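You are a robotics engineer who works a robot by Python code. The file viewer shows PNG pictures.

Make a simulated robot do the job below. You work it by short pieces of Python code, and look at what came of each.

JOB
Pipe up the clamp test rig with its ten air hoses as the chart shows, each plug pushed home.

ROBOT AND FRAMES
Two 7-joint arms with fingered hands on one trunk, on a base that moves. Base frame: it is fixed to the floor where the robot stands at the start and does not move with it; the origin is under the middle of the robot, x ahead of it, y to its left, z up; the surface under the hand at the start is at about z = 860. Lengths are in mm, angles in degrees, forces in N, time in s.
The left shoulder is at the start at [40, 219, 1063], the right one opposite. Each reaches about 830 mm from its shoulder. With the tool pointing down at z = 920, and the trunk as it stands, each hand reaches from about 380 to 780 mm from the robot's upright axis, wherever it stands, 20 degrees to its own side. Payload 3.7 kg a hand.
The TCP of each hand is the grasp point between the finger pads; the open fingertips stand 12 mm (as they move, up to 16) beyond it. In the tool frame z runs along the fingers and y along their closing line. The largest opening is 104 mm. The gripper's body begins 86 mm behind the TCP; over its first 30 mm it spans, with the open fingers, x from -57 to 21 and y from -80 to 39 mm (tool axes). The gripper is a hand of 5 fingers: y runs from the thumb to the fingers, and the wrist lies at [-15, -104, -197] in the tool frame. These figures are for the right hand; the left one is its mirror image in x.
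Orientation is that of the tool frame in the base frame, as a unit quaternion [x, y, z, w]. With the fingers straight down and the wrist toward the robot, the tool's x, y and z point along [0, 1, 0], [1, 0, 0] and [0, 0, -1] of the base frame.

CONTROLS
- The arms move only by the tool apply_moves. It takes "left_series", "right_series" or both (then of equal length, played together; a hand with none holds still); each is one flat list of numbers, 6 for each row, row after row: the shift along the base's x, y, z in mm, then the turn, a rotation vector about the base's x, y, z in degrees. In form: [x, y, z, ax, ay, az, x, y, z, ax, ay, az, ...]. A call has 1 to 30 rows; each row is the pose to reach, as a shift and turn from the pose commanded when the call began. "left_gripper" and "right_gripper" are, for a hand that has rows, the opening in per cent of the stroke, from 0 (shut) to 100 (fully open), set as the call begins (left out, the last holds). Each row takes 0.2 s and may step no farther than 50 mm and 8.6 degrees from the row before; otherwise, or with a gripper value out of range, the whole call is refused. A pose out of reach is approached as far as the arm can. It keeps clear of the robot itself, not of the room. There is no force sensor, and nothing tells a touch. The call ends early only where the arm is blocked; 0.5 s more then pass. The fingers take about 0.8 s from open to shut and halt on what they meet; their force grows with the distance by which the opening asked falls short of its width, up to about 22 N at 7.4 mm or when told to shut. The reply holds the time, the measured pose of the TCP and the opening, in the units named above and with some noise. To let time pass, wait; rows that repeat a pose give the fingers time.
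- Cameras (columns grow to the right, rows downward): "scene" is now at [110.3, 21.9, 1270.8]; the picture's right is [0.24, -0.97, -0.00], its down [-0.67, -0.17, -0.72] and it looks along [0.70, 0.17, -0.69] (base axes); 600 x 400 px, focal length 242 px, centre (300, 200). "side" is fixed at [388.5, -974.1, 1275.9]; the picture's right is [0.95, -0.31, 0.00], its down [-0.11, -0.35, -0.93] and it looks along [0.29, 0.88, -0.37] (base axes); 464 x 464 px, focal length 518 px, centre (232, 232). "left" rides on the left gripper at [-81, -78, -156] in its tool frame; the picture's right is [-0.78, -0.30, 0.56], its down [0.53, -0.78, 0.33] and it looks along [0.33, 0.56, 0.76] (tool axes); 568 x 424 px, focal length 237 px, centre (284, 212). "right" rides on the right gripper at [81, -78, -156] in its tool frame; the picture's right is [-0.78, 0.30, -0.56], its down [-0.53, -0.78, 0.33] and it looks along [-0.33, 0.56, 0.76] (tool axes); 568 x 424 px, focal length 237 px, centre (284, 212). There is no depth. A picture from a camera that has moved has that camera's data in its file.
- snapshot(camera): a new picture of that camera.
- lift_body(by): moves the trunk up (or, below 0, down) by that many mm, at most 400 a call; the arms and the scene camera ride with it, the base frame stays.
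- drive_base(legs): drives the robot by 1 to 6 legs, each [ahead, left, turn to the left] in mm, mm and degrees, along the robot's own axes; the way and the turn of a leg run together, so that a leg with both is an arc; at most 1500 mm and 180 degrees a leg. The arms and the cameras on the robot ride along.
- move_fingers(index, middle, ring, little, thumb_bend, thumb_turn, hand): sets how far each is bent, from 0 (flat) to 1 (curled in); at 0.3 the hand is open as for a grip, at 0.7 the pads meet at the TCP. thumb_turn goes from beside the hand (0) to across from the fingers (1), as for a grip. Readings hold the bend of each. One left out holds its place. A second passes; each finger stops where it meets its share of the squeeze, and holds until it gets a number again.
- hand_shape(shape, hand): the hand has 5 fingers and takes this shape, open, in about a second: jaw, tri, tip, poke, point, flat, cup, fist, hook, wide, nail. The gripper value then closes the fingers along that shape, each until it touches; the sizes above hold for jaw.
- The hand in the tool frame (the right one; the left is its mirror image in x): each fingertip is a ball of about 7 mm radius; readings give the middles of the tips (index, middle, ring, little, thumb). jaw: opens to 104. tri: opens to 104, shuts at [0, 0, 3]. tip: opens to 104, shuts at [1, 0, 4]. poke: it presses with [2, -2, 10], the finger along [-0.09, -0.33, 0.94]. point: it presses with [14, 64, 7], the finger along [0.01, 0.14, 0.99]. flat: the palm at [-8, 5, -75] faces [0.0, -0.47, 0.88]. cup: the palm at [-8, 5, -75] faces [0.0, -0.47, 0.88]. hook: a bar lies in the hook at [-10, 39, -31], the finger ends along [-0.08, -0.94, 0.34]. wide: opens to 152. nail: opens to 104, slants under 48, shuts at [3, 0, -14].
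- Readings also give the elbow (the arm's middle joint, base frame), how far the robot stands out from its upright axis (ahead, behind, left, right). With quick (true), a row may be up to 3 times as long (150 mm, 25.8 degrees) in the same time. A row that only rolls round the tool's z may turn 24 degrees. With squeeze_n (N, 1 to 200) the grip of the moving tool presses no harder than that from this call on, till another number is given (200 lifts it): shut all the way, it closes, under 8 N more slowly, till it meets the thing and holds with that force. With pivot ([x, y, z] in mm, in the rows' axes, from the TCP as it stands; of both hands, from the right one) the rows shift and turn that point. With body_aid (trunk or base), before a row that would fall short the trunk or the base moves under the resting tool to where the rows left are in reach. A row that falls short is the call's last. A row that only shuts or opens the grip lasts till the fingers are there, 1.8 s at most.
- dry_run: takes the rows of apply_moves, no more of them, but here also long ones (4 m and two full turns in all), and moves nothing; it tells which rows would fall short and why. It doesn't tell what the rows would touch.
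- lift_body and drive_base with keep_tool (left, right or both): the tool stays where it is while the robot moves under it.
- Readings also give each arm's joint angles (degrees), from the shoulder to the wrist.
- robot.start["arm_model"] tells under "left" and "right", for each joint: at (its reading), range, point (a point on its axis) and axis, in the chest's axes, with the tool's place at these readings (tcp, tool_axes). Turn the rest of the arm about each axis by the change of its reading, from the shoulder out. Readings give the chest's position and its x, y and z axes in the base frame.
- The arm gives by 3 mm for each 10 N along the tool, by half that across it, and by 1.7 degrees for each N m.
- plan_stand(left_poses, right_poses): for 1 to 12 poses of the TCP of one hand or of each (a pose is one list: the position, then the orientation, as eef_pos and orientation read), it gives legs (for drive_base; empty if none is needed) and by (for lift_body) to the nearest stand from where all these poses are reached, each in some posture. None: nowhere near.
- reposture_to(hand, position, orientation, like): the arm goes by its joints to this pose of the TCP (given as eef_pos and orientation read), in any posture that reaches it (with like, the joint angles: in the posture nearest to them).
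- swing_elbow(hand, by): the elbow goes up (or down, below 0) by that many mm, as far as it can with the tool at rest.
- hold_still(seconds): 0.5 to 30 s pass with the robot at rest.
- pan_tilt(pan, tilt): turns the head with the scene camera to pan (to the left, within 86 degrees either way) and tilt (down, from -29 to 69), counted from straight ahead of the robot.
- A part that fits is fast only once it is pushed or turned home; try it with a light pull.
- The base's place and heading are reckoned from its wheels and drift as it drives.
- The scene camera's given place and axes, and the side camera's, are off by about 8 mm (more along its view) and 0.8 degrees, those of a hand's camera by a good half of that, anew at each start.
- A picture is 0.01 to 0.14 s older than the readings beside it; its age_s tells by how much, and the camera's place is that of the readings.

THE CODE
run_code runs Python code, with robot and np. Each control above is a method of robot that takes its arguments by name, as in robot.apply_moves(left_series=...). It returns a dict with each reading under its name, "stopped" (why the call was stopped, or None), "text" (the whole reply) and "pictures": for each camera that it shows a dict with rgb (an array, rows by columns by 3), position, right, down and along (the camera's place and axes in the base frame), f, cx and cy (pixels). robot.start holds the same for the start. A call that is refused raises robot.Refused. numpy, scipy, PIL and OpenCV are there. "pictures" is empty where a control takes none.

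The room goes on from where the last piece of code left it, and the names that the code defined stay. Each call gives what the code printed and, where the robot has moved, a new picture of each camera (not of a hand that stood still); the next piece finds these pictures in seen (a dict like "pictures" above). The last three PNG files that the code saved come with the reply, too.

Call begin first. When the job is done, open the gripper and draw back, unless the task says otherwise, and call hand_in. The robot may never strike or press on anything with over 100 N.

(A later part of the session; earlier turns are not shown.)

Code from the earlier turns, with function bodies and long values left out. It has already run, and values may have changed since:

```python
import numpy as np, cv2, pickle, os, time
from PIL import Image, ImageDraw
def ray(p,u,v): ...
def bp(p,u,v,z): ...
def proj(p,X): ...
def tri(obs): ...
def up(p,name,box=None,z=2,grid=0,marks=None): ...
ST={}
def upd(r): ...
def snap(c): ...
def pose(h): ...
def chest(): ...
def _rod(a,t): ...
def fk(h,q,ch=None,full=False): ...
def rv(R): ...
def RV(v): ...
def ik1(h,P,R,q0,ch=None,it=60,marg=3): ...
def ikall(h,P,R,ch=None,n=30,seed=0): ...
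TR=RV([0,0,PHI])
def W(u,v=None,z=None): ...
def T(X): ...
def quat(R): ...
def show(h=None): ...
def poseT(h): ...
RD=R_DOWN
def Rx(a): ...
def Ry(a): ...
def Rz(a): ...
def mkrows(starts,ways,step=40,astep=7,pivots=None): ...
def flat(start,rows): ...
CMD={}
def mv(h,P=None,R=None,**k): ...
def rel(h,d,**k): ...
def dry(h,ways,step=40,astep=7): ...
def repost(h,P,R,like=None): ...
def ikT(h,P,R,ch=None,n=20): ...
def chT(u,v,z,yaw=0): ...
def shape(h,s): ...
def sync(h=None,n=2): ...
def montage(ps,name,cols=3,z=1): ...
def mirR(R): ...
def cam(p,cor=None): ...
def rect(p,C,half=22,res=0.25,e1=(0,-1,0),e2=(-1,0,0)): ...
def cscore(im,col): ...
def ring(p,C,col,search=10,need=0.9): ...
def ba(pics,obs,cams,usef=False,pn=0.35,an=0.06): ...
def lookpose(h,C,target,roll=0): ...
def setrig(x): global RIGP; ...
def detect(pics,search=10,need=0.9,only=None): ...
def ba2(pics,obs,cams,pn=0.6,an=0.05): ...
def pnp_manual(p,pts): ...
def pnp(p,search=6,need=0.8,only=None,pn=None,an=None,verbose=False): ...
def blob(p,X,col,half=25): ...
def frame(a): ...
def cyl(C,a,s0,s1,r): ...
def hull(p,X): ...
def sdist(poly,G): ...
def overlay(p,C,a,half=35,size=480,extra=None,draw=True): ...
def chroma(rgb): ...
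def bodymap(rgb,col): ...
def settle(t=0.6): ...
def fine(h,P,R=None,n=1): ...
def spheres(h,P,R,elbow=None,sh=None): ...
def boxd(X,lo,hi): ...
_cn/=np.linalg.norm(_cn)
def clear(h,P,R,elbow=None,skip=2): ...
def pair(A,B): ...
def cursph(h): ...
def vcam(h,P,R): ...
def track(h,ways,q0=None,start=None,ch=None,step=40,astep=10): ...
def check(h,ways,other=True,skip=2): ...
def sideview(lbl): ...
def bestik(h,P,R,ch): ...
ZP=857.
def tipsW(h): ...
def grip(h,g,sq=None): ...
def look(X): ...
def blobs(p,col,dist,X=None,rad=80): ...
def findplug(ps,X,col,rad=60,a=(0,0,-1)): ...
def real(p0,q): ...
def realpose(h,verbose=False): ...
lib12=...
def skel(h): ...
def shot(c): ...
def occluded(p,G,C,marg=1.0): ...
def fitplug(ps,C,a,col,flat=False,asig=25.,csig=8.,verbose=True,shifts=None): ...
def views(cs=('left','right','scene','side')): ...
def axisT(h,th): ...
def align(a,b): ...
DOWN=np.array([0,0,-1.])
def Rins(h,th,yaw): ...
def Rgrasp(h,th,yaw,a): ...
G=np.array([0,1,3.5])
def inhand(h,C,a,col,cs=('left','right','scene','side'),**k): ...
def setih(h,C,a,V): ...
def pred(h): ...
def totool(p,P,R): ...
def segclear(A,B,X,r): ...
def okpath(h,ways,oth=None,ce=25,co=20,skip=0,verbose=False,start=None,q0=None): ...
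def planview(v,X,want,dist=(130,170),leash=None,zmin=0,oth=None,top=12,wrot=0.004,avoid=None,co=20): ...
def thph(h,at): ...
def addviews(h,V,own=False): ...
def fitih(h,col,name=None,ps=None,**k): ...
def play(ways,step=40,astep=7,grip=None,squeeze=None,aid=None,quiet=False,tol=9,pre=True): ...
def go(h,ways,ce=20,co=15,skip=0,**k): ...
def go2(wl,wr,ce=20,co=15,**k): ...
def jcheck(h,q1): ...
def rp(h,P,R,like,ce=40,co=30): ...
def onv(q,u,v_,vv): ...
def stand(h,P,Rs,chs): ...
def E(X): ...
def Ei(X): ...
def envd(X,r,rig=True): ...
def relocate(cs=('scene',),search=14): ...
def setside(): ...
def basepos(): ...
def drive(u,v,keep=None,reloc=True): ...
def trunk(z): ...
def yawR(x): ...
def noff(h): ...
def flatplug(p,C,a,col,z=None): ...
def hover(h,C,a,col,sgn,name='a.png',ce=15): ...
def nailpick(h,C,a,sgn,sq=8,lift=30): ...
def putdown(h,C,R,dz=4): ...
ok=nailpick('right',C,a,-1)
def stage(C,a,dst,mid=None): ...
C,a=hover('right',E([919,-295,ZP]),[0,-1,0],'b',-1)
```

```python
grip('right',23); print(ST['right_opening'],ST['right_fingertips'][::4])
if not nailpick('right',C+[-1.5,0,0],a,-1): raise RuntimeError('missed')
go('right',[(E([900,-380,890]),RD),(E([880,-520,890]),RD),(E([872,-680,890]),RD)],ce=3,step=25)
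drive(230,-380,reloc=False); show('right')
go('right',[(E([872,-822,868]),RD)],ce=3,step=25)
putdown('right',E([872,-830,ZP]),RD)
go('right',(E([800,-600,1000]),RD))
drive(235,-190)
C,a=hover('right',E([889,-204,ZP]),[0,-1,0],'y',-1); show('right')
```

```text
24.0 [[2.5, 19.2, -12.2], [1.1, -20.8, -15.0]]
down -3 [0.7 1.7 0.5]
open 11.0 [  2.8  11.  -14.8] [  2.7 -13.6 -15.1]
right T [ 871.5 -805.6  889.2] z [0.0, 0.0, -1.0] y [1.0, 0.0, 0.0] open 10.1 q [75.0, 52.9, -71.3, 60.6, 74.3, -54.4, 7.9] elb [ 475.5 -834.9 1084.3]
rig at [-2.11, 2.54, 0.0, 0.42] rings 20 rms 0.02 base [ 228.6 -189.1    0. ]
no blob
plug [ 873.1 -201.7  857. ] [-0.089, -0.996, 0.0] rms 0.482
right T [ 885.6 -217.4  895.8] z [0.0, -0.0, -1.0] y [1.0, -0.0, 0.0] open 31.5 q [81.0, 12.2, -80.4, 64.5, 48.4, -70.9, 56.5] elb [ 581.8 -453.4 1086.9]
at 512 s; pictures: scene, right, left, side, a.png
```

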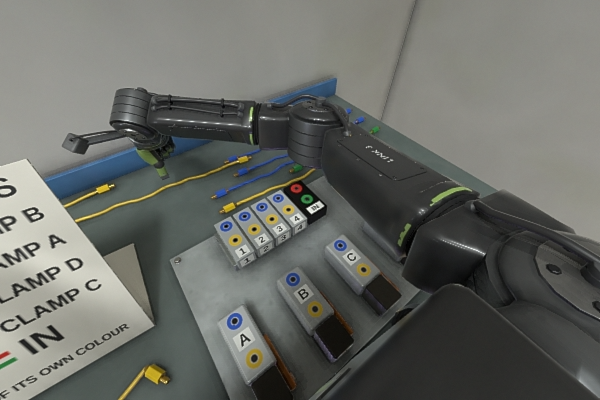

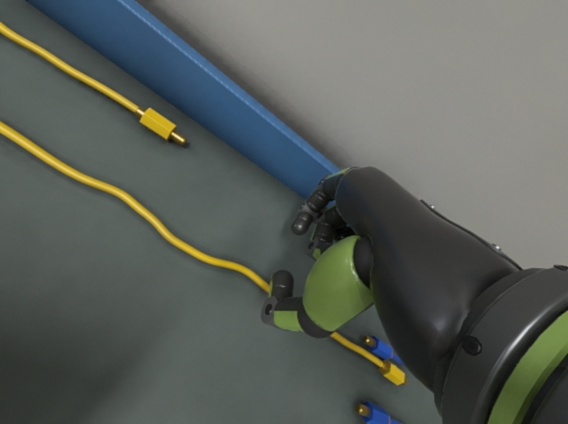

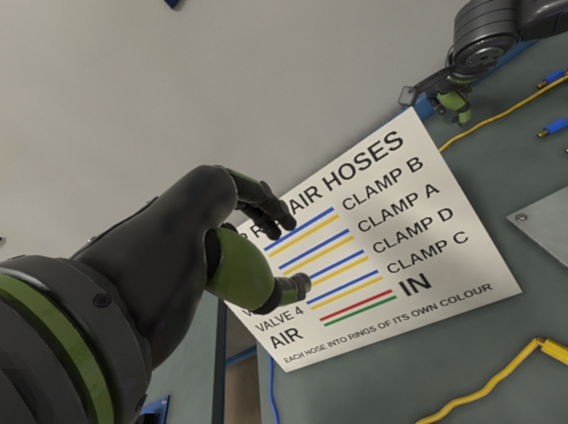

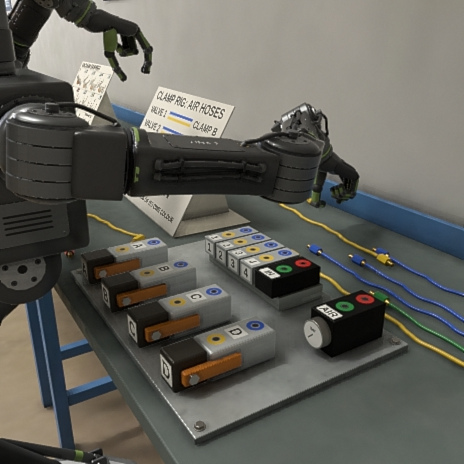

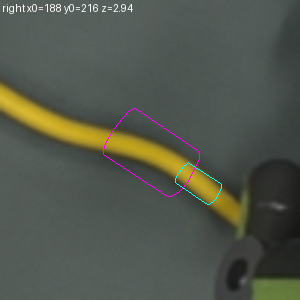

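```python
lib17=r'''
def topview(p,C,half,res=0.5,name='a.png',z=None,grid=50):
    C=np.array([C[0],C[1],z or ZP],float);im,X=rect(p,C,half,res);im=Image.fromarray(im);d=ImageDraw.Draw(im)
    hx,hy=half
    for u in range(int(np.ceil((C[0]-hy)/grid))*grid,int(C[0]+hy),grid): d.text((2,(C[0]+hy-u)/res-5),'-%d'%u,fill=(255,0,255))
    for v in range(int(np.ceil((C[1]-hx)/grid))*grid,int(C[1]+hx),grid): d.text(((C[1]+hx-v)/res,2),'|%d'%v,fill=(255,0,255))
    if name: im.save(name)
    return im
'''
open('lib17.py','w').write(lib17); exec(lib17)
go('right',(E([880,-520,950]),RD)); settle()
p=pnp(shot('right')); topview(p,[860,-440],(170,100),0.4)
```

```text
at 514 s; pictures: scene, right, side, a.png
```

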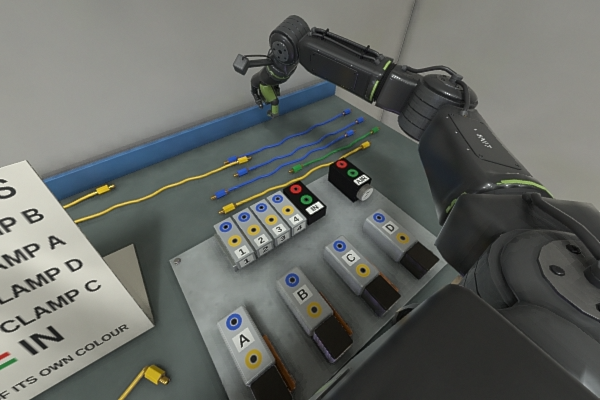

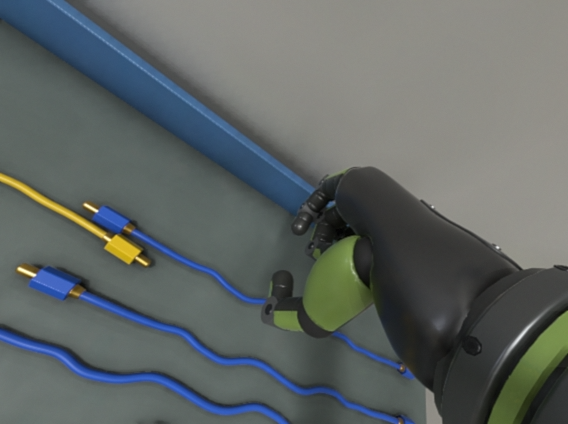

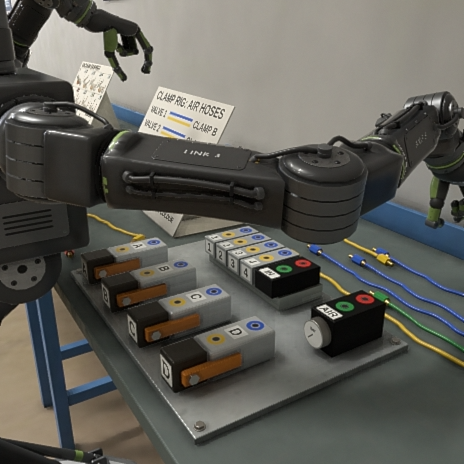

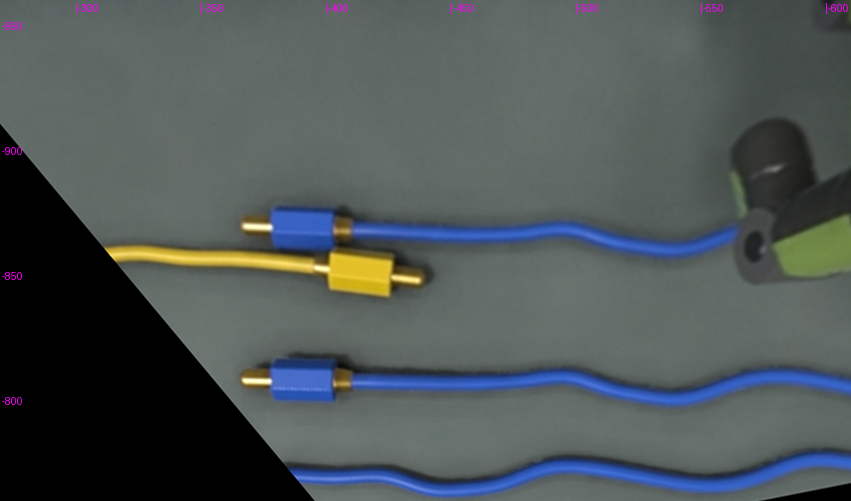

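```python
go('right',[(E([860,-420,930]),RD),([858,-335,900],RD)],grip=22); sync('right',1)
p=pnp(shot('right')); im1=topview(p,[860,-320],(60,40),0.3,None,z=853,grid=20)
ok=nailpick('right',np.array([859.,-330,ZP]),np.array([0,-1.,0]),-1,lift=25)
im2=overlay(shot('right'),poseT('right')[0]+[0,0,14],None,50,300)
montage([im1,im2],'a.png')
```

```text
down -3 [ 0.3 -2.  -0.8]
open 0.0 [  3.9   4.9 -13.1] [  2.4 -11.6 -14.3]
at 525 s; pictures: scene, right, side, a.png
```

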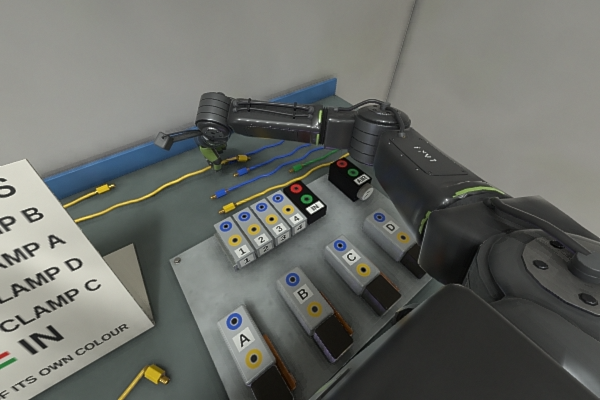

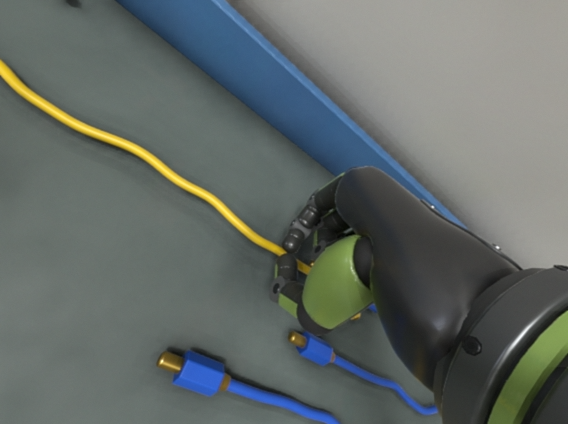

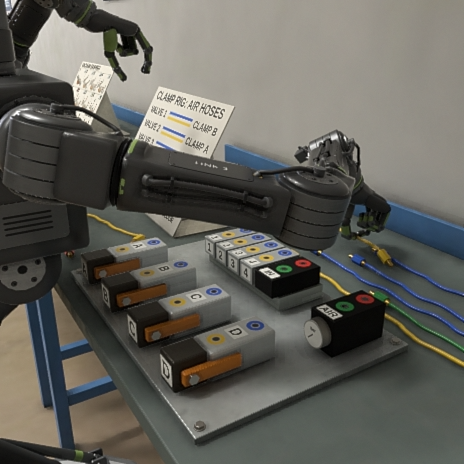

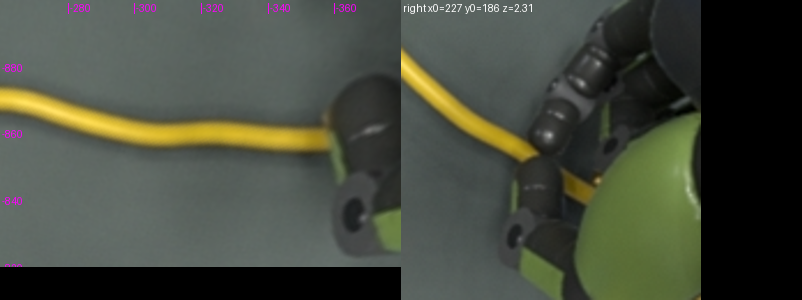

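```python
go('right',[([845,-335,885],RD),([838,-450,885],RD),([838,-670,880],RD)],ce=3,step=15)
print(ST['right_fingertips'][::4]); a_=shot('right')
mv('right',[838,-668,848],RD,step=10); grip('right',22); rel('right',[0,0,70],step=20)
go('right',([800,-720,1060],RD)); look(E([850,-500,860])); settle()
p=pnp(shot('scene'),8,0.7); topview(p,[820,-480],(440,170),0.7)
```

```text
[[3.9, 4.9, -13.1], [2.4, -11.6, -14.3]]
at 538 s; pictures: scene, right, side, a.png
```

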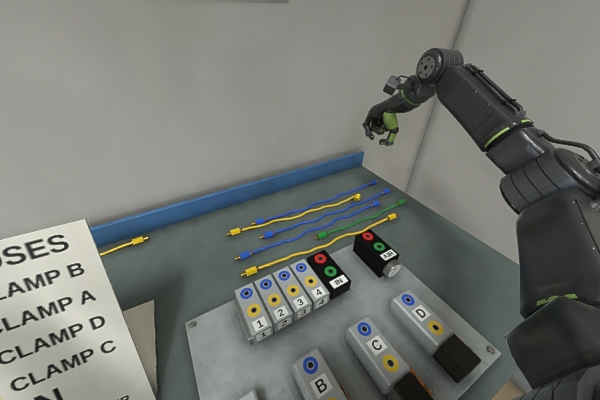

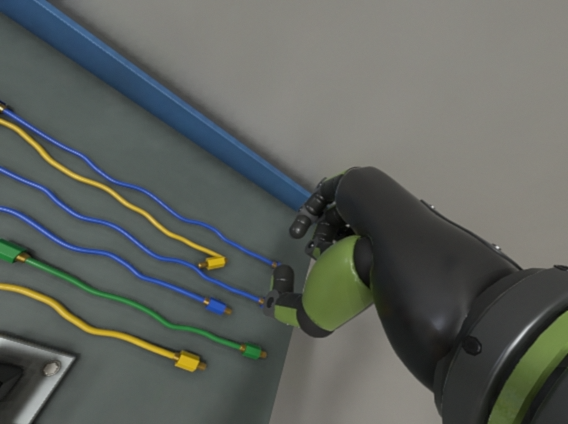

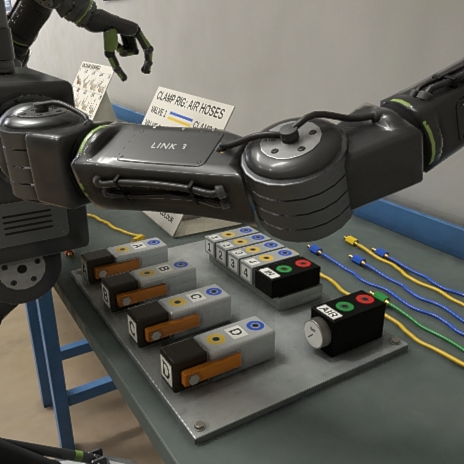

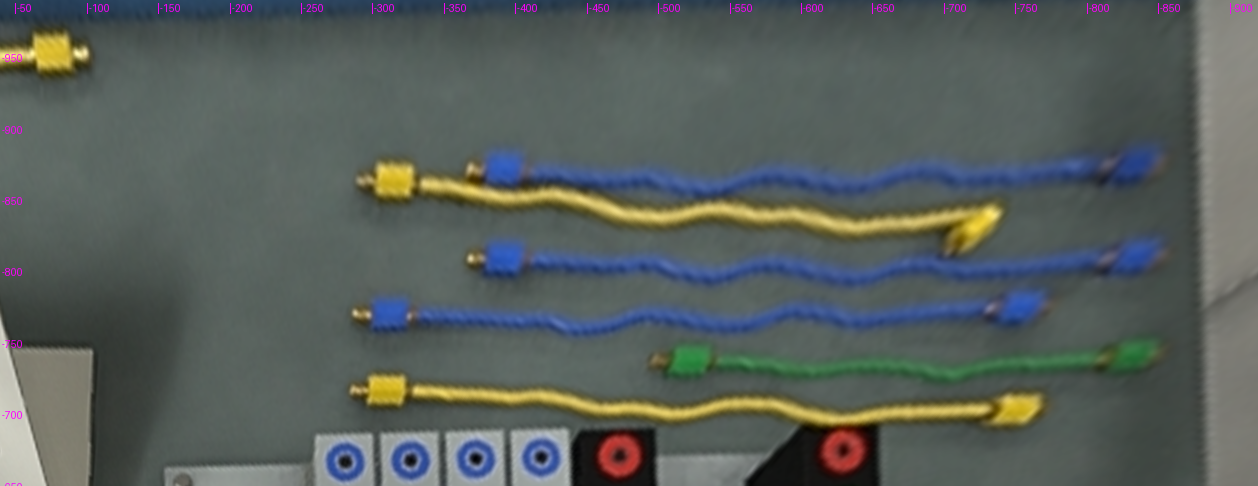

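```python
shape('right','point'); print(ST['right_fingertips'])
FT=np.array(ST['right_fingertips'][0])
res=[]
for yaw in (0,15,30,45,60):
  for ry in (-30,-20,-10,0):
    for rx in (0,15,30):
      R=Rz(yaw)@Ry(ry)@Rx(rx)@RD; P=E([966,-52,859])-R@FT
      q,e,pts=ik1('right',W(P),TR@R,[80,12,-80,50,50,-60,50])
      if e>1: continue
      X,r=spheres('right',P,R,T(pts[3])); X=np.vstack([X[5:],P+R@[14,58,-25],P+R@[14,48,-55]]); r=np.r_[r[5:],8,10]
      D=envd(X,r); k=min(D,key=lambda k:D[k].min())
      P2=P+[-70,0,0];X2=X+[-70,0,0];D2=envd(X2,r)
      res.append((round(min(D[k].min(),99)),k,round(D['chart'].min()),round(D2['chart'].min()),yaw,ry,rx,q.round().tolist()))
res.sort(key=lambda a:-min(a[0]*3,a[3]))
for r in res[:8]: print(r)
```

```text
[[15.2, 66.3, -2.0], [-9.8, -7.5, -52.4], [-25.5, -11.9, -57.2], [-38.0, -10.8, -61.1], [19.5, 33.4, -27.5]]
(-1, 'table', 20, -8, 30, -10, 15, [73.0, -6.0, -71.0, 26.0, 82.0, -37.0, -4.0])
(9, 'table', 47, -15, 15, 0, 30, [73.0, -7.0, -66.0, 25.0, 78.0, -42.0, 17.0])
(-7, 'table', 20, -8, 15, -10, 30, [69.0, -0.0, -72.0, 40.0, 72.0, -30.0, 26.0])
(9, 'table', 23, -34, 0, 0, 30, [71.0, -4.0, -74.0, 42.0, 53.0, -42.0, 60.0])
(14, 'rim', 35, -35, 15, 0, 15, [77.0, -11.0, -73.0, 25.0, 66.0, -47.0, 26.0])
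(-8, 'chart', -8, -37, 0, 0, 15, [77.0, -13.0, -78.0, 31.0, 51.0, -51.0, 56.0])
(-13, 'table', 18, 15, 45, -20, 0, [72.0, -2.0, -78.0, 31.0, 92.0, -26.0, -26.0])
(-6, 'chart', -6, -48, 30, -10, 0, [76.0, -5.0, -82.0, 37.0, 59.0, -39.0, 20.0])
at 539 s; pictures: scene, right, side
```

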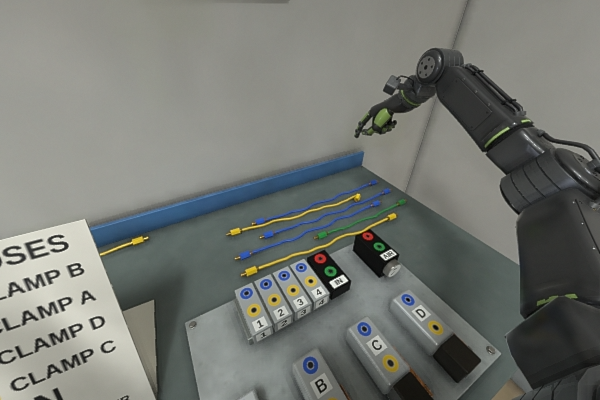

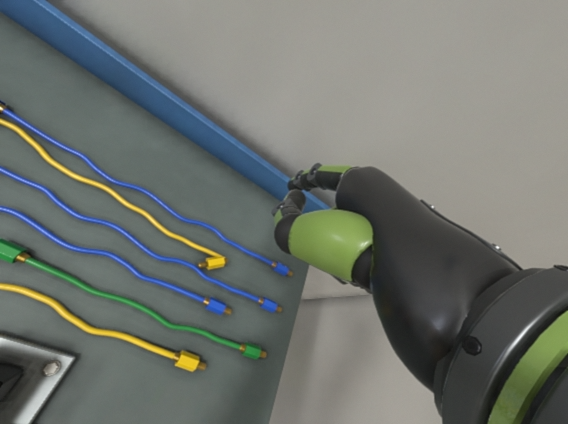

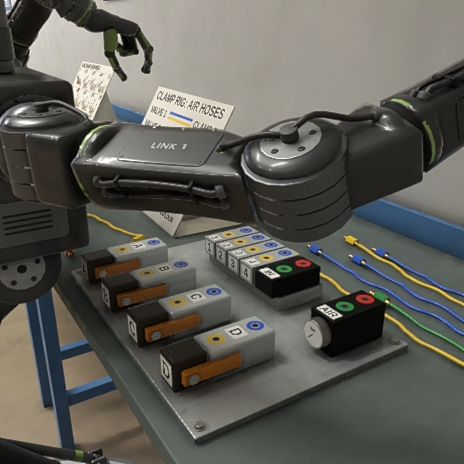

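```python
go('right',([780,-450,1020],RD))
drive(240,-140)
Rs=Rz(15)@Rx(22)@RD
def ftpose(X): return E(X)-Rs@FT
w=[(ftpose([930,-200,960]),Rs),(ftpose([945,-110,935]),Rs)]
check('right',w+[(ftpose([966,-55,900]),Rs),(ftpose([966,-55,859]),Rs),(ftpose([905,-130,859]),Rs)],skip=5)
go('right',w,skip=5,ce=10); settle(); sync('right',1)
p=pnp(shot('right')); C,a=flatplug(p,E([956,-77,ZP]),[0,-1,0],'y'); print(Ei(C))
topview(p,[950,-80],(90,60),0.25,z=850,grid=10)
```

```text
rig at [-2.37, 3.12, 0.0, 0.46] rings 20 rms 0.02 base [ 243.1 -143.1    0. ]
right ikerr 0.0 env (12.7, 'table', 5) other (287.0, (17, 0)) q [ 68.3  25.7 -74.6  77.2  62.8 -49.2  44.3] elb [ 557.4 -476.3 1031. ]
plug [951.5 -77.7 857. ] [0.01, -1.0, 0.0] rms 0.139
[955.5 -83.4 857. ]
at 548 s; pictures: scene, right, left, side, a.png
```

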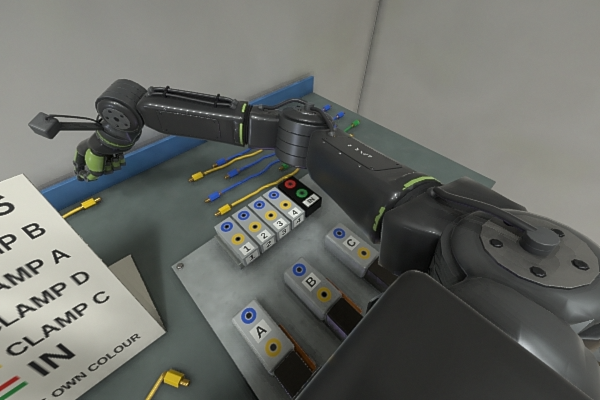

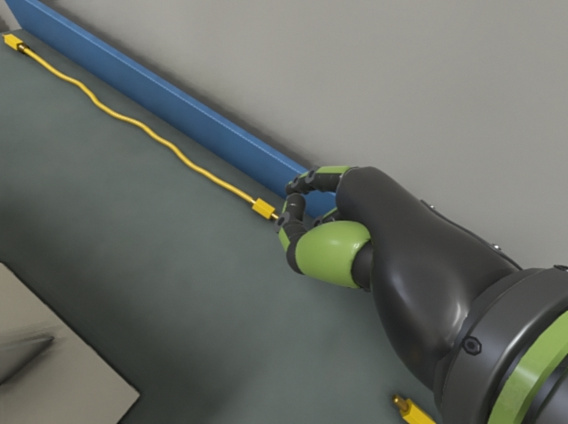

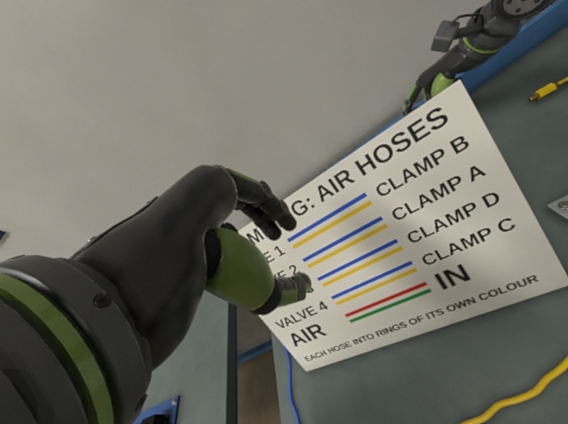

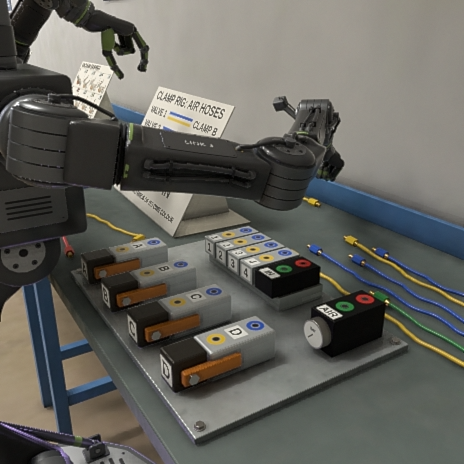

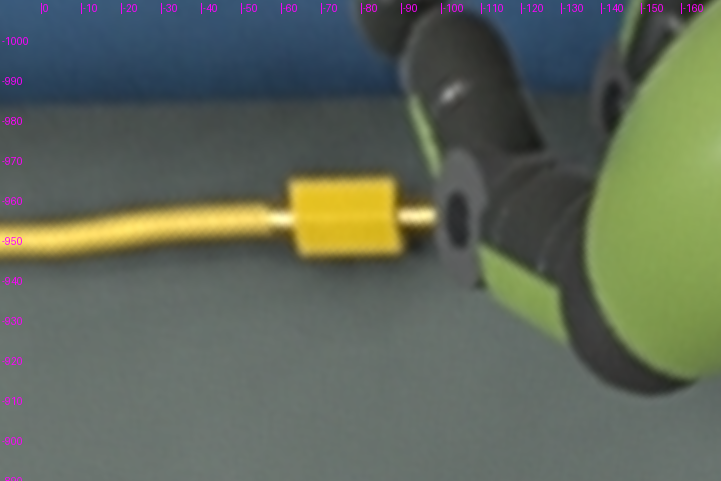

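```python
FT=np.array(ST['right_fingertips'][0])
fp=lambda X:(np.array(X,float)-Rs@FT,Rs)
go('right',[fp([965,-54,900])],skip=5,ce=5,step=20); sync('right',1); print(tipsW('right')[0])
mv('right',*fp([966,-54,859.5]),step=10); print(tipsW('right')[0])
a_=shot('right')
play({'right':[fp([957,-57,859]),fp([895,-125,859]),fp([885,-170,859])]},step=8); b_=shot('right')
mv('right',*fp([895,-170,930]),step=15); go('right',(E([860,-260,960]),RD),skip=5,ce=10); settle()
p=pnp(shot('right'))
montage([topview(p,[900,-130],(130,90),0.5,None,grid=20),overlay(a_,C,None,50,360)],'a.png')
```

```text
[965.1 -53.1 898.7]
[964.9 -55.2 859.3]
at 559 s; pictures: scene, right, side, a.png
```

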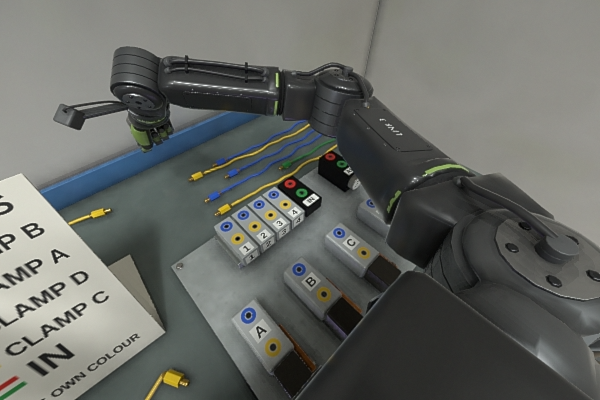

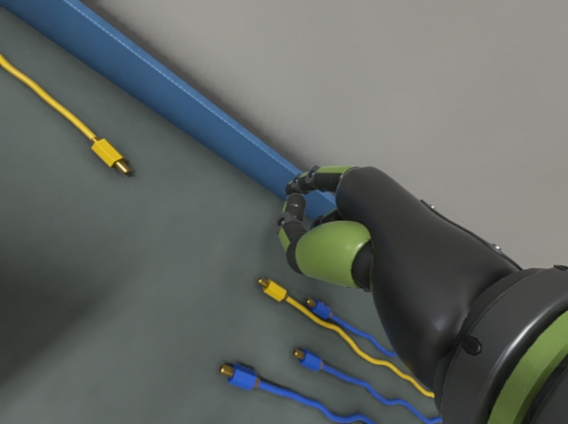

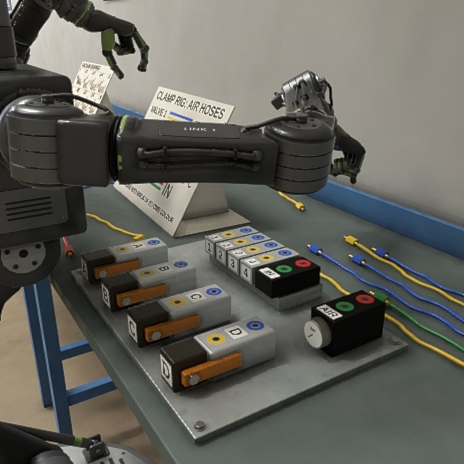

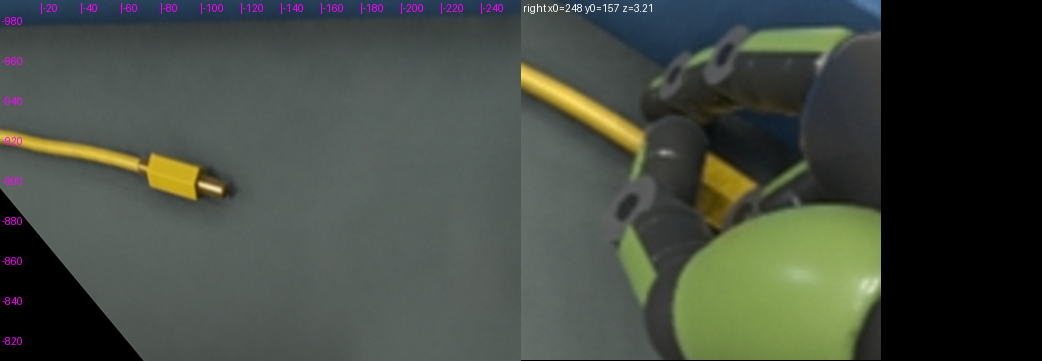

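```python
lib18=r'''
def envd(X,r,rig=True):
    X=Ei(X)
    D={'table':boxd(X,(295,-885,815),(1010,405,850)),'rim':boxd(X,(985,-885,850),(1010,405,912)),'wall':1030-X[:,0],'wallR':X[:,1]+1200}
    face=(X-[562,0,850])@_cn
    def comb(b_,vv): return np.where((b_>0)&(vv>0),np.hypot(b_,vv),np.maximum(b_,vv))
    al=(X-[562,0,850])@np.array([_cn[2],0,-_cn[0]])
    board=comb(comb(np.abs(face+4)-8,al-325),np.maximum(-103-X[:,1],X[:,1]-340))
    wedge=comb(np.maximum(np.maximum(face,X[:,0]-(765-(X[:,2]-850)*0.1)),X[:,2]-1122),np.maximum(-25-X[:,1],X[:,1]-265))
    D['chart']=np.minimum(np.minimum(board,wedge),boxd(X,(562,-105,850),(755,340,856)))
    if rig:
        D['valves']=boxd(X,(545,-470,850),(648,-258,917));D['air']=boxd(X,(548,-606,850),(652,-560,917))
        D['clamps']=np.min([boxd(X,(345,-216-110*i-28,850),(490,-216-110*i+23,905)) for i in range(4)],0)
    return {k:v-r for k,v in D.items()}
def nailR(h,a,sgn,lean=0):
    a=np.array([a[0],a[1],0.]);a/=np.linalg.norm(a);R=yawR(sgn*a)
    return RV(R[:,1]*lean*(1 if h=='right' else -1))@R
def hover(h,C,a,col,sgn,name='a.png',ce=15,lean=0,g=30):
    R=nailR(h,a,sgn,lean);C=np.array([C[0],C[1],ZP])
    P=C-R@noff(h)+[0,0,55]-nailR(h,a,sgn)[:,0]*(18 if h=='right' else -18)
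    go(h,(P,R),ce=ce,grip=g);settle();sync(h,1)
    p=shot(h);q=pnp(p,4);C2,a2=flatplug(q,C,a,col)
    if name: montage([overlay(q,C2,a2,45,300)],name)
    return C2,a2
def nailpick(h,C,a,sgn,sq=8,lift=30,lean=0):
    R=nailR(h,a,sgn,lean);P=np.array([C[0],C[1],ZP])-R@noff(h)
    mv(h,P+[0,0,16],R,step=20);sync(h,1)
    for dz in (5,-1,-3,-5):
        mv(h,P+[0,0,dz],R,step=8);e=poseT(h)[0]-P
        if e[2]-dz>1.8 and dz<0: break
    print('down',dz,e);mv(h,P+[0,0,e[2]-0.5],R)
    grip(h,0,6);settle(0.5);rel(h,[0,0,lift],step=8);grip(h,0,sq)
    t=np.array(ST[h+'_fingertips']);print('open',ST[h+'_opening'],t[0],t[4])
    return t[0,1]-t[4,1]>21
'''
open('lib18.py','w').write(lib18); exec(lib18)
shape('right','nail'); grip('right',28)
C,a=flatplug(p,[902,-87],[-0.26,-0.96,0],'y')
R=nailR('right',a,-1,15); print(R[:,2]); check('right',[(C-R@noff('right')+[0,0,55],R),(C-R@noff('right'),R)],skip=3)
for k in range(15,24):
    X,r=spheres('right',C-R@noff('right'),R,np.array([560,-430,1050.])); print(k,envd(X,r)['chart'][k].round(),end='; ')
```

```text
plug [901.6 -88.2 857. ] [-0.272, -0.962, 0.0] rms 0.126
[ 0.1  0.2 -1. ]
right ikerr 0.0 env (1.7, 'chart', 16) other (256.6, (16, 0)) q [ 74.3   0.7 -81.1  52.3  40.  -62.5  81.2] elb [ 587.6 -338.  1049.9]
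15 81.0; 16 29.0; 17 62.0; 18 60.0; 19 44.0; 20 94.0; 21 153.0; 22 217.0; 23 280.0;
at 562 s; pictures: scene, right, side
```

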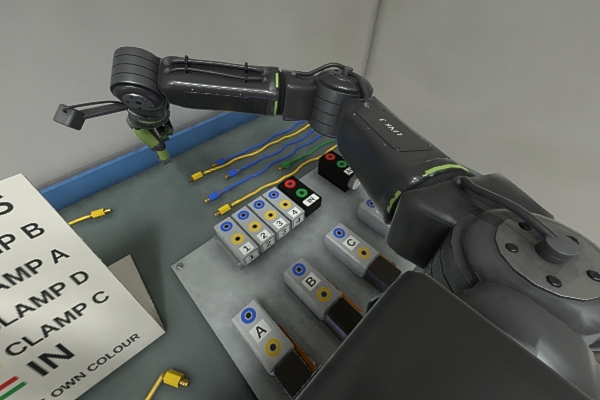

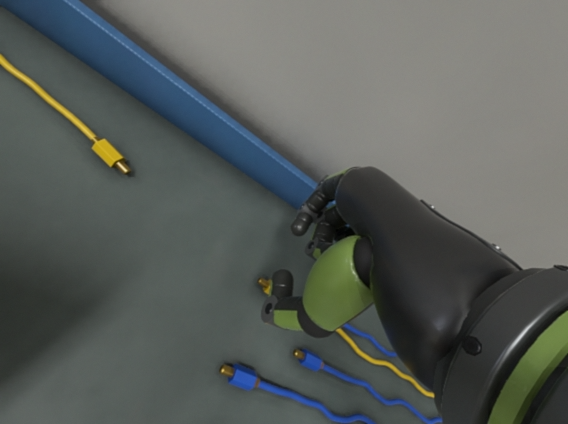

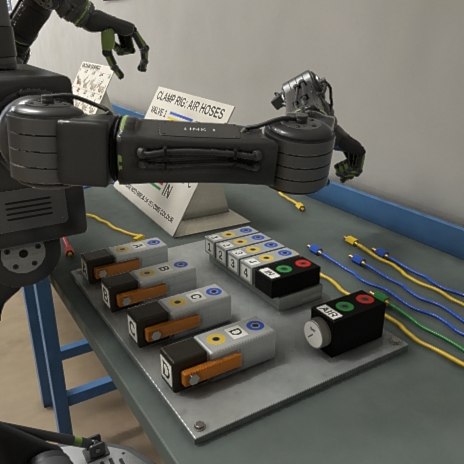

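```python
a2=np.array([-0.15,-0.99,0]); R=nailR('right',a2,-1,18); P=C-R@noff('right')
w=[(P+[0,-90,40],R),(P+[0,-40,22],R),(P+[0,0,20],R)]
check('right',w,skip=5); go('right',w,skip=5,ce=8,step=20); settle()
q=pnp(shot('right')); C,a=flatplug(q,C,a,'y')
ok=nailpick('right',C,a2,-1,lift=14,lean=18)
if ok:
    w=[(E([905,-190,865]),R),(E([918,-330,865]),Rx(10)@RD),(E([918,-560,865]),RD)]
    go('right',w,skip=5,ce=3,step=20)
```

```text
right ikerr 0.0 env (24.6, 'table', 5) other (282.1, (17, 0)) q [ 74.5   4.6 -78.2  56.4  44.1 -58.8  73.4] elb [ 588.8 -359.7 1052.1]
plug [902.7 -87.9 857. ] [-0.279, -0.96, 0.0] rms 0.105
down -1 [-0.7  0.9  1.3]
open 11.1 [  3.3  12.2 -14.7] [  3.3 -15.1 -15.1]
at 578 s; pictures: scene, right, side
```

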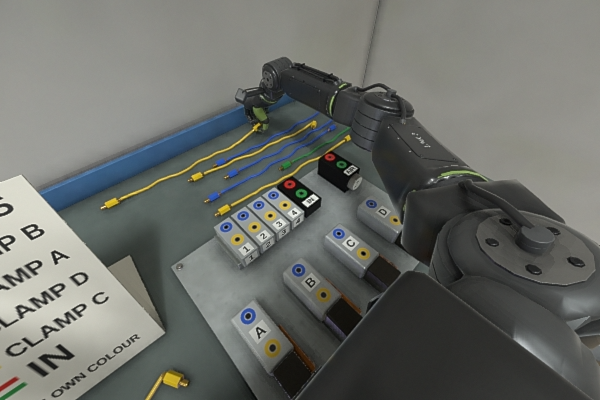

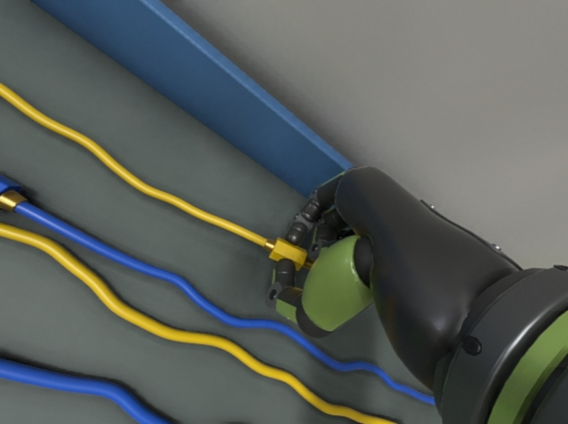

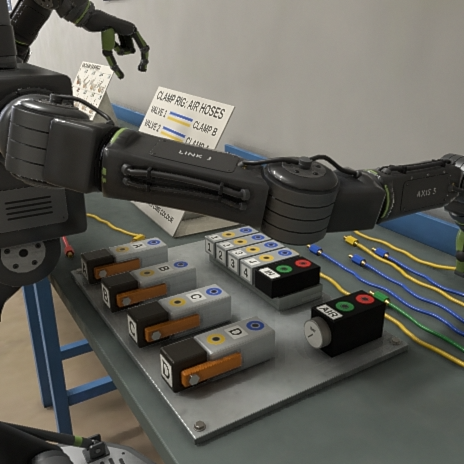

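```python
drive(235,-335,reloc=False); show('right')
putdown('right',E([910,-752,ZP]),RD,dz=6)
go('right',([780,-740,1020],RD)); 
drive(170,-450)
p=pnp(shot('scene'),8,0.7); topview(p,[820,-560],(340,170),0.7)
# reach of the thumb-down hanging pose
for z in (1400,1550):
  for yaw in (45,70,90,120):
    for pit in (0,-20):
      R=Rz(yaw)@Rx(-90+pit*-1)@RD
      o=ikT('right',np.array([560,-400,z]),R,chT(0,-378,1200),n=10)
      print(z,yaw,pit,[(round(x[0]),x[1].round()[[3,4,5,6]].tolist(),round(x[2][2])) for x in o[:3:2]])
```

```text
right T [ 913.6 -742.8  865. ] z [-0.0, 0.01, -1.0] y [1.0, 0.01, -0.0] open 10.2 q [74.9, 43.8, -71.3, 46.8, 75.4, -51.5, 2.3] elb [ 513.6 -749.8 1074.4]
rig at [-0.69, 7.02, 0.0, 0.73] rings 20 rms 0.02 base [ 173.6 -453.2    0. ]
1400 45 0 [(25, [90.0, 36.0, -90.0, -3.0], 1390), (11, [90.0, 67.0, -60.0, 22.0], 1489)]
1400 45 -20 [(7, [79.0, 99.0, -49.0, 7.0], 1496), (4, [79.0, -15.0, -106.0, -50.0], 1223)]
1400 70 0 [(34, [104.0, 23.0, -81.0, -36.0], 1239), (24, [104.0, 10.0, -88.0, -57.0], 1169)]
1400 70 -20 [(30, [92.0, 45.0, -85.0, -29.0], 1296), (21, [92.0, 32.0, -94.0, -40.0], 1249)]
1400 90 0 [(38, [106.0, 42.0, -66.0, -55.0], 1191), (38, [106.0, 46.0, -57.0, -45.0], 1235)]
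1400 90 -20 [(48, [92.0, 68.0, -67.0, -45.0], 1289), (25, [92.0, -135.0, 90.0, 119.0], 1212)]
1400 120 0 [(53, [91.0, -68.0, 38.0, 77.0], 1237), (43, [91.0, -3.0, 21.0, 33.0], 1349)]
1400 120 -20 [(48, [76.0, 103.0, -67.0, -89.0], 1259), (4, [76.0, -147.0, -45.0, -149.0], 1458)]
1550 45 0 [(8, [61.0, -156.0, 89.0, 144.0], 1386), (4, [61.0, -15.0, -91.0, -59.0], 1316)]
1550 45 -20 [(15, [36.0, 62.0, -82.0, -31.0], 1442), (3, [36.0, -1.0, -93.0, -48.0], 1388)]
1550 70 0 [(22, [77.0, 23.0, -84.0, -59.0], 1313), (3, [77.0, 92.0, -26.0, -18.0], 1506)]
1550 70 -20 [(24, [55.0, 49.0, -85.0, -49.0], 1390)]
1550 90 0 [(44, [79.0, 66.0, -57.0, -58.0], 1351), (29, [79.0, -134.0, 75.0, 110.0], 1297)]
1550 90 -20 [(35, [56.0, 80.0, -72.0, -63.0], 1395)]
1550 120 0 [(43, [62.0, 107.0, -59.0, -103.0], 1322), (30, [62.0, -2.0, 40.0, 46.0], 1419)]
1550 120 -20 [(27, [29.0, -1.0, 71.0, 63.0], 1442), (7, [29.0, -156.0, -72.0, -124.0], 1455)]
at 591 s; pictures: scene, right, left, side, a.png
```

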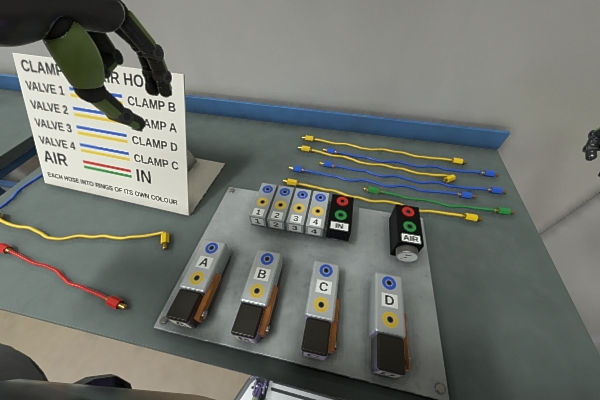

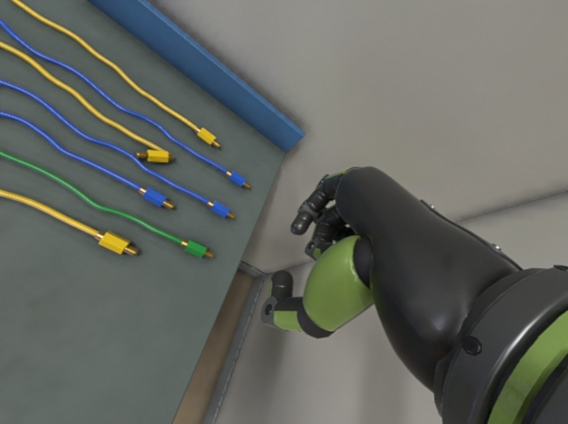

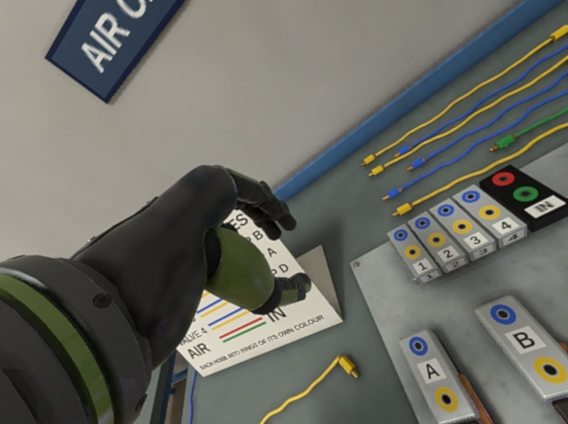

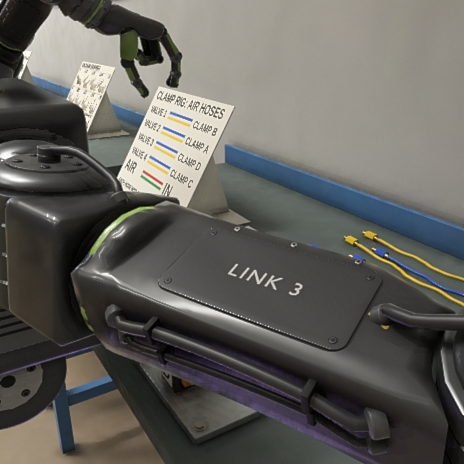

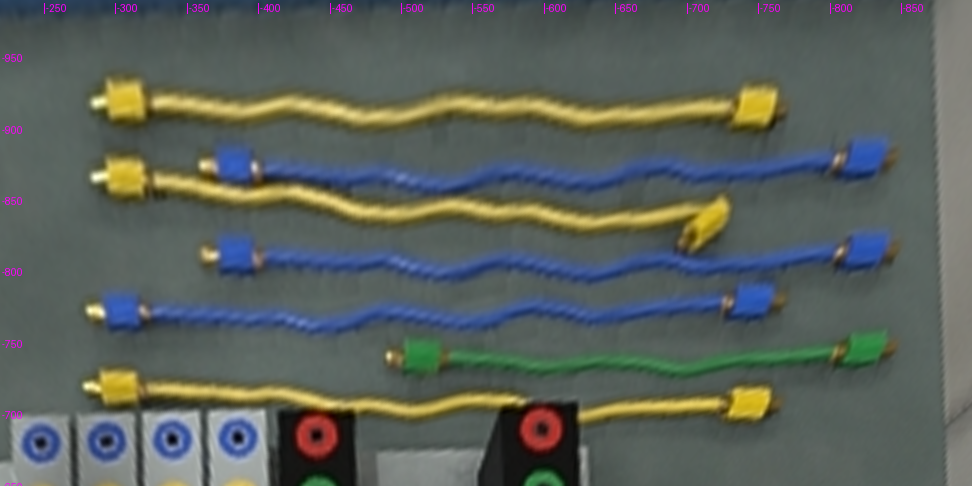

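```python
src=open('lib12.py').read() if os.path.exists('lib12.py') else None
s0=lib12[lib12.index('def fitplug'):lib12.index('def views')]
s0=s0.replace("verbose=True,shifts=None):","verbose=True,bnd=None):").replace("s_=least_squares(fun,x,x_scale=[1,1,1,3,3],max_nfev=25,loss='soft_l1',f_scale=1.5);x=s_.x",
 "bb=np.array([bnd[0]]*3+[bnd[1]]*2,float) if bnd else np.array([20,20,20,50,50.]);s_=least_squares(fun,np.clip(x,-bb*.99,bb*.99)+1e-3,x_scale=[1,1,1,3,3],max_nfev=25,loss='soft_l1',f_scale=1.5,bounds=(-bb,bb));x=s_.x")
lib19=s0+r'''
def hangR(h='right',yaw=85): return Rz(yaw)@Rx(-90)@RD if h=='right' else Rz(-yaw)@Rx(90)@RD
def liftpath(C,L,top):
    """right hand, hose to the left of the plug at C"""
    w=[]
    for ang,yaw in((20,5),(40,18),(60,40),(78,65),(90,85)):
        R=Rz(yaw)@Rx(-ang)@RD;t=np.radians(ang)
        X=np.array([C[0]-40*np.sin(t)**2,C[1]+0.55*L*(1-np.cos(t)),ZP+20+(L+10)*np.sin(t)])
        w.append((X-R@noff('right'),R))
    w.append((np.array([w[-1][0][0],w[-1][0][1],top]),R));return w
'''
open('lib19.py','w').write(lib19); exec(lib19)
C,a=hover('right',[745,-823],[0,-1,0],'g',-1)
if not nailpick('right',C,a,-1,sq=9): raise RuntimeError('missed')
w=liftpath(C,305,1400); check('right',w); go('right',w,step=25,ce=8)
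print(ST['right_opening'],ST['right_fingertips'][::4]); look(CMD['right'][0]-[0,0,200]); show('right')
```

```text
plug [ 743.7 -821.8  857. ] [0.083, -0.997, 0.0] rms 0.062
down -3 [-0.   2.4  0.2]
open 10.5 [  3.   11.2 -14.1] [  3.7 -14.3 -15.7]
right ikerr 0.0 env (65.1, 'table', 2) other (350.8, (16, 17)) q [120.6  58.1 -73.7 102.7  80.2 -43.  -58.6] elb [ 374.  -928.7 1236.4]
8.4 [[3.1, 9.8, -13.8], [3.7, -14.8, -14.9]]
right T [ 718.  -652.4 1399.3] z [1.0, -0.08, 0.0] y [0.08, 1.0, -0.0] open 8.4 q [121.0, 58.3, -73.9, 103.0, 80.5, -42.8, -58.6] elb [ 374.4 -929.1 1237.6]
at 611 s; pictures: scene, right, side, a.png
```

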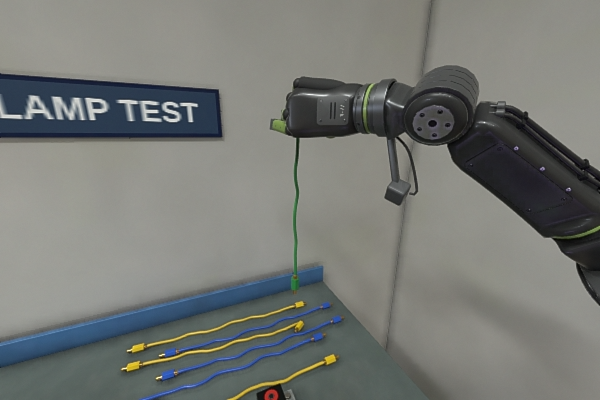

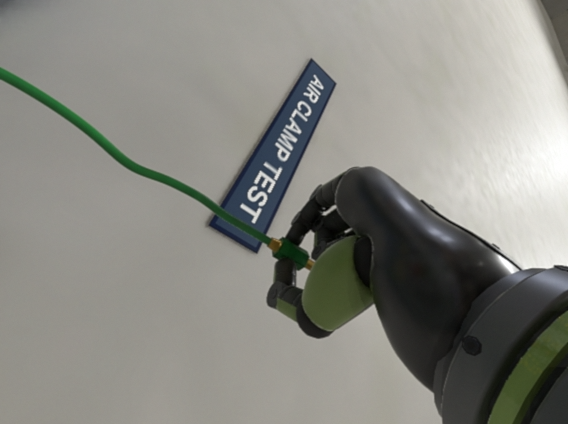

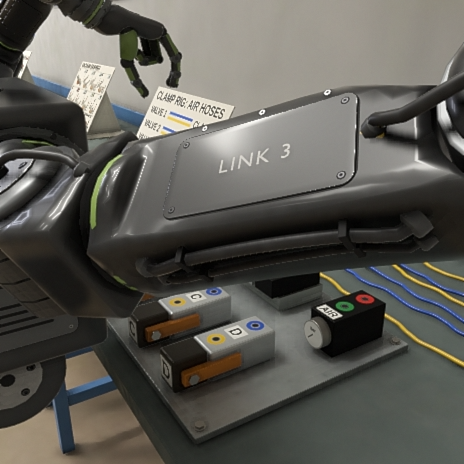

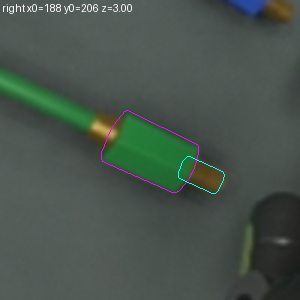

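```python
lib20=r'''
def toppos(h):
    t=tipsW(h);return (t[0]+t[4])/2
def holdat(h,X,R): return (np.asarray(X,float)-R@noff(h),R)
def locate(h,X,col,a=DOWN,rad=40,cs=None,name=None):
    cs=cs or (h,'scene','side');V=views(cs);X=np.asarray(X,float)
    ps=[p for p in V.values() if not occluded(p,proj(p,X)[None],X,2)[0] and 0<proj(p,X)[0]<2*p['cx'] and 0<proj(p,X)[1]<2*p['cy']]
    C,a=findplug(ps,X,col,rad,a);C,a=fitplug(ps,C,a,col,verbose=False)
    print('at',C,'axis',np.round(a,2).tolist(),'tilt %.0f'%np.degrees(np.arccos(-a[2])))
    ims=[overlay(p,C,a,35,260) for p in ps]
    if name: montage(ims,name,4)
    return C,a,V,ims
def beside(h,C,R,d=65): return (C-R@G+R@[(-d if h=='right' else d),0,-8],R)
'''
open('lib20.py','w').write(lib20); exec(lib20)
drive(30,-400); trunk(1170)
RHg=hangR(yaw=105)
Xh=E([480,-420,1410])
go('right',holdat('right',Xh,RHg),step=25)
Rg=Rins('left',18,-20)
go('left',beside('left',Xh-[0,0,305],Rg),grip=42); look(Xh-[0,0,380]); settle(1.5)
C,a,V,ims=locate('left',toppos('right')-[0,0,305],'g',name='a.png'); show()
```

```text
rig at [-0.83, 6.99, 0.0, 0.83] rings 20 rms 0.03 base [  25.  -403.9    0. ]
blob [ 485.8 -417.6 1102.3] err 2.4 ['left', 'scene', 'side']
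plug [ 487.  -418.7 1104.8] [0.024, 0.032, -0.999] rms 0.125
at [ 487.  -418.7 1104.8] axis [0.02, 0.03, -1.0] tilt 2
left T [ 501.5 -356.7 1094. ] z [-0.1, -0.29, -0.95] y [0.94, -0.34, 0.0] open 41.8 q [101.5, 40.8, -84.1, 109.8, 83.3, -63.4, 58.8] elb [ 308.1   12.5 1226.8]
right T [ 495.3 -413.8 1413.4] z [0.97, 0.26, 0.0] y [-0.26, 0.97, -0.0] open 8.7 q [120.4, 44.1, -72.3, 113.8, 72.4, -38.2, -40.6] elb [ 278.6 -826.1 1299.6]
at 628 s; pictures: scene, right, left, side, a.png
```

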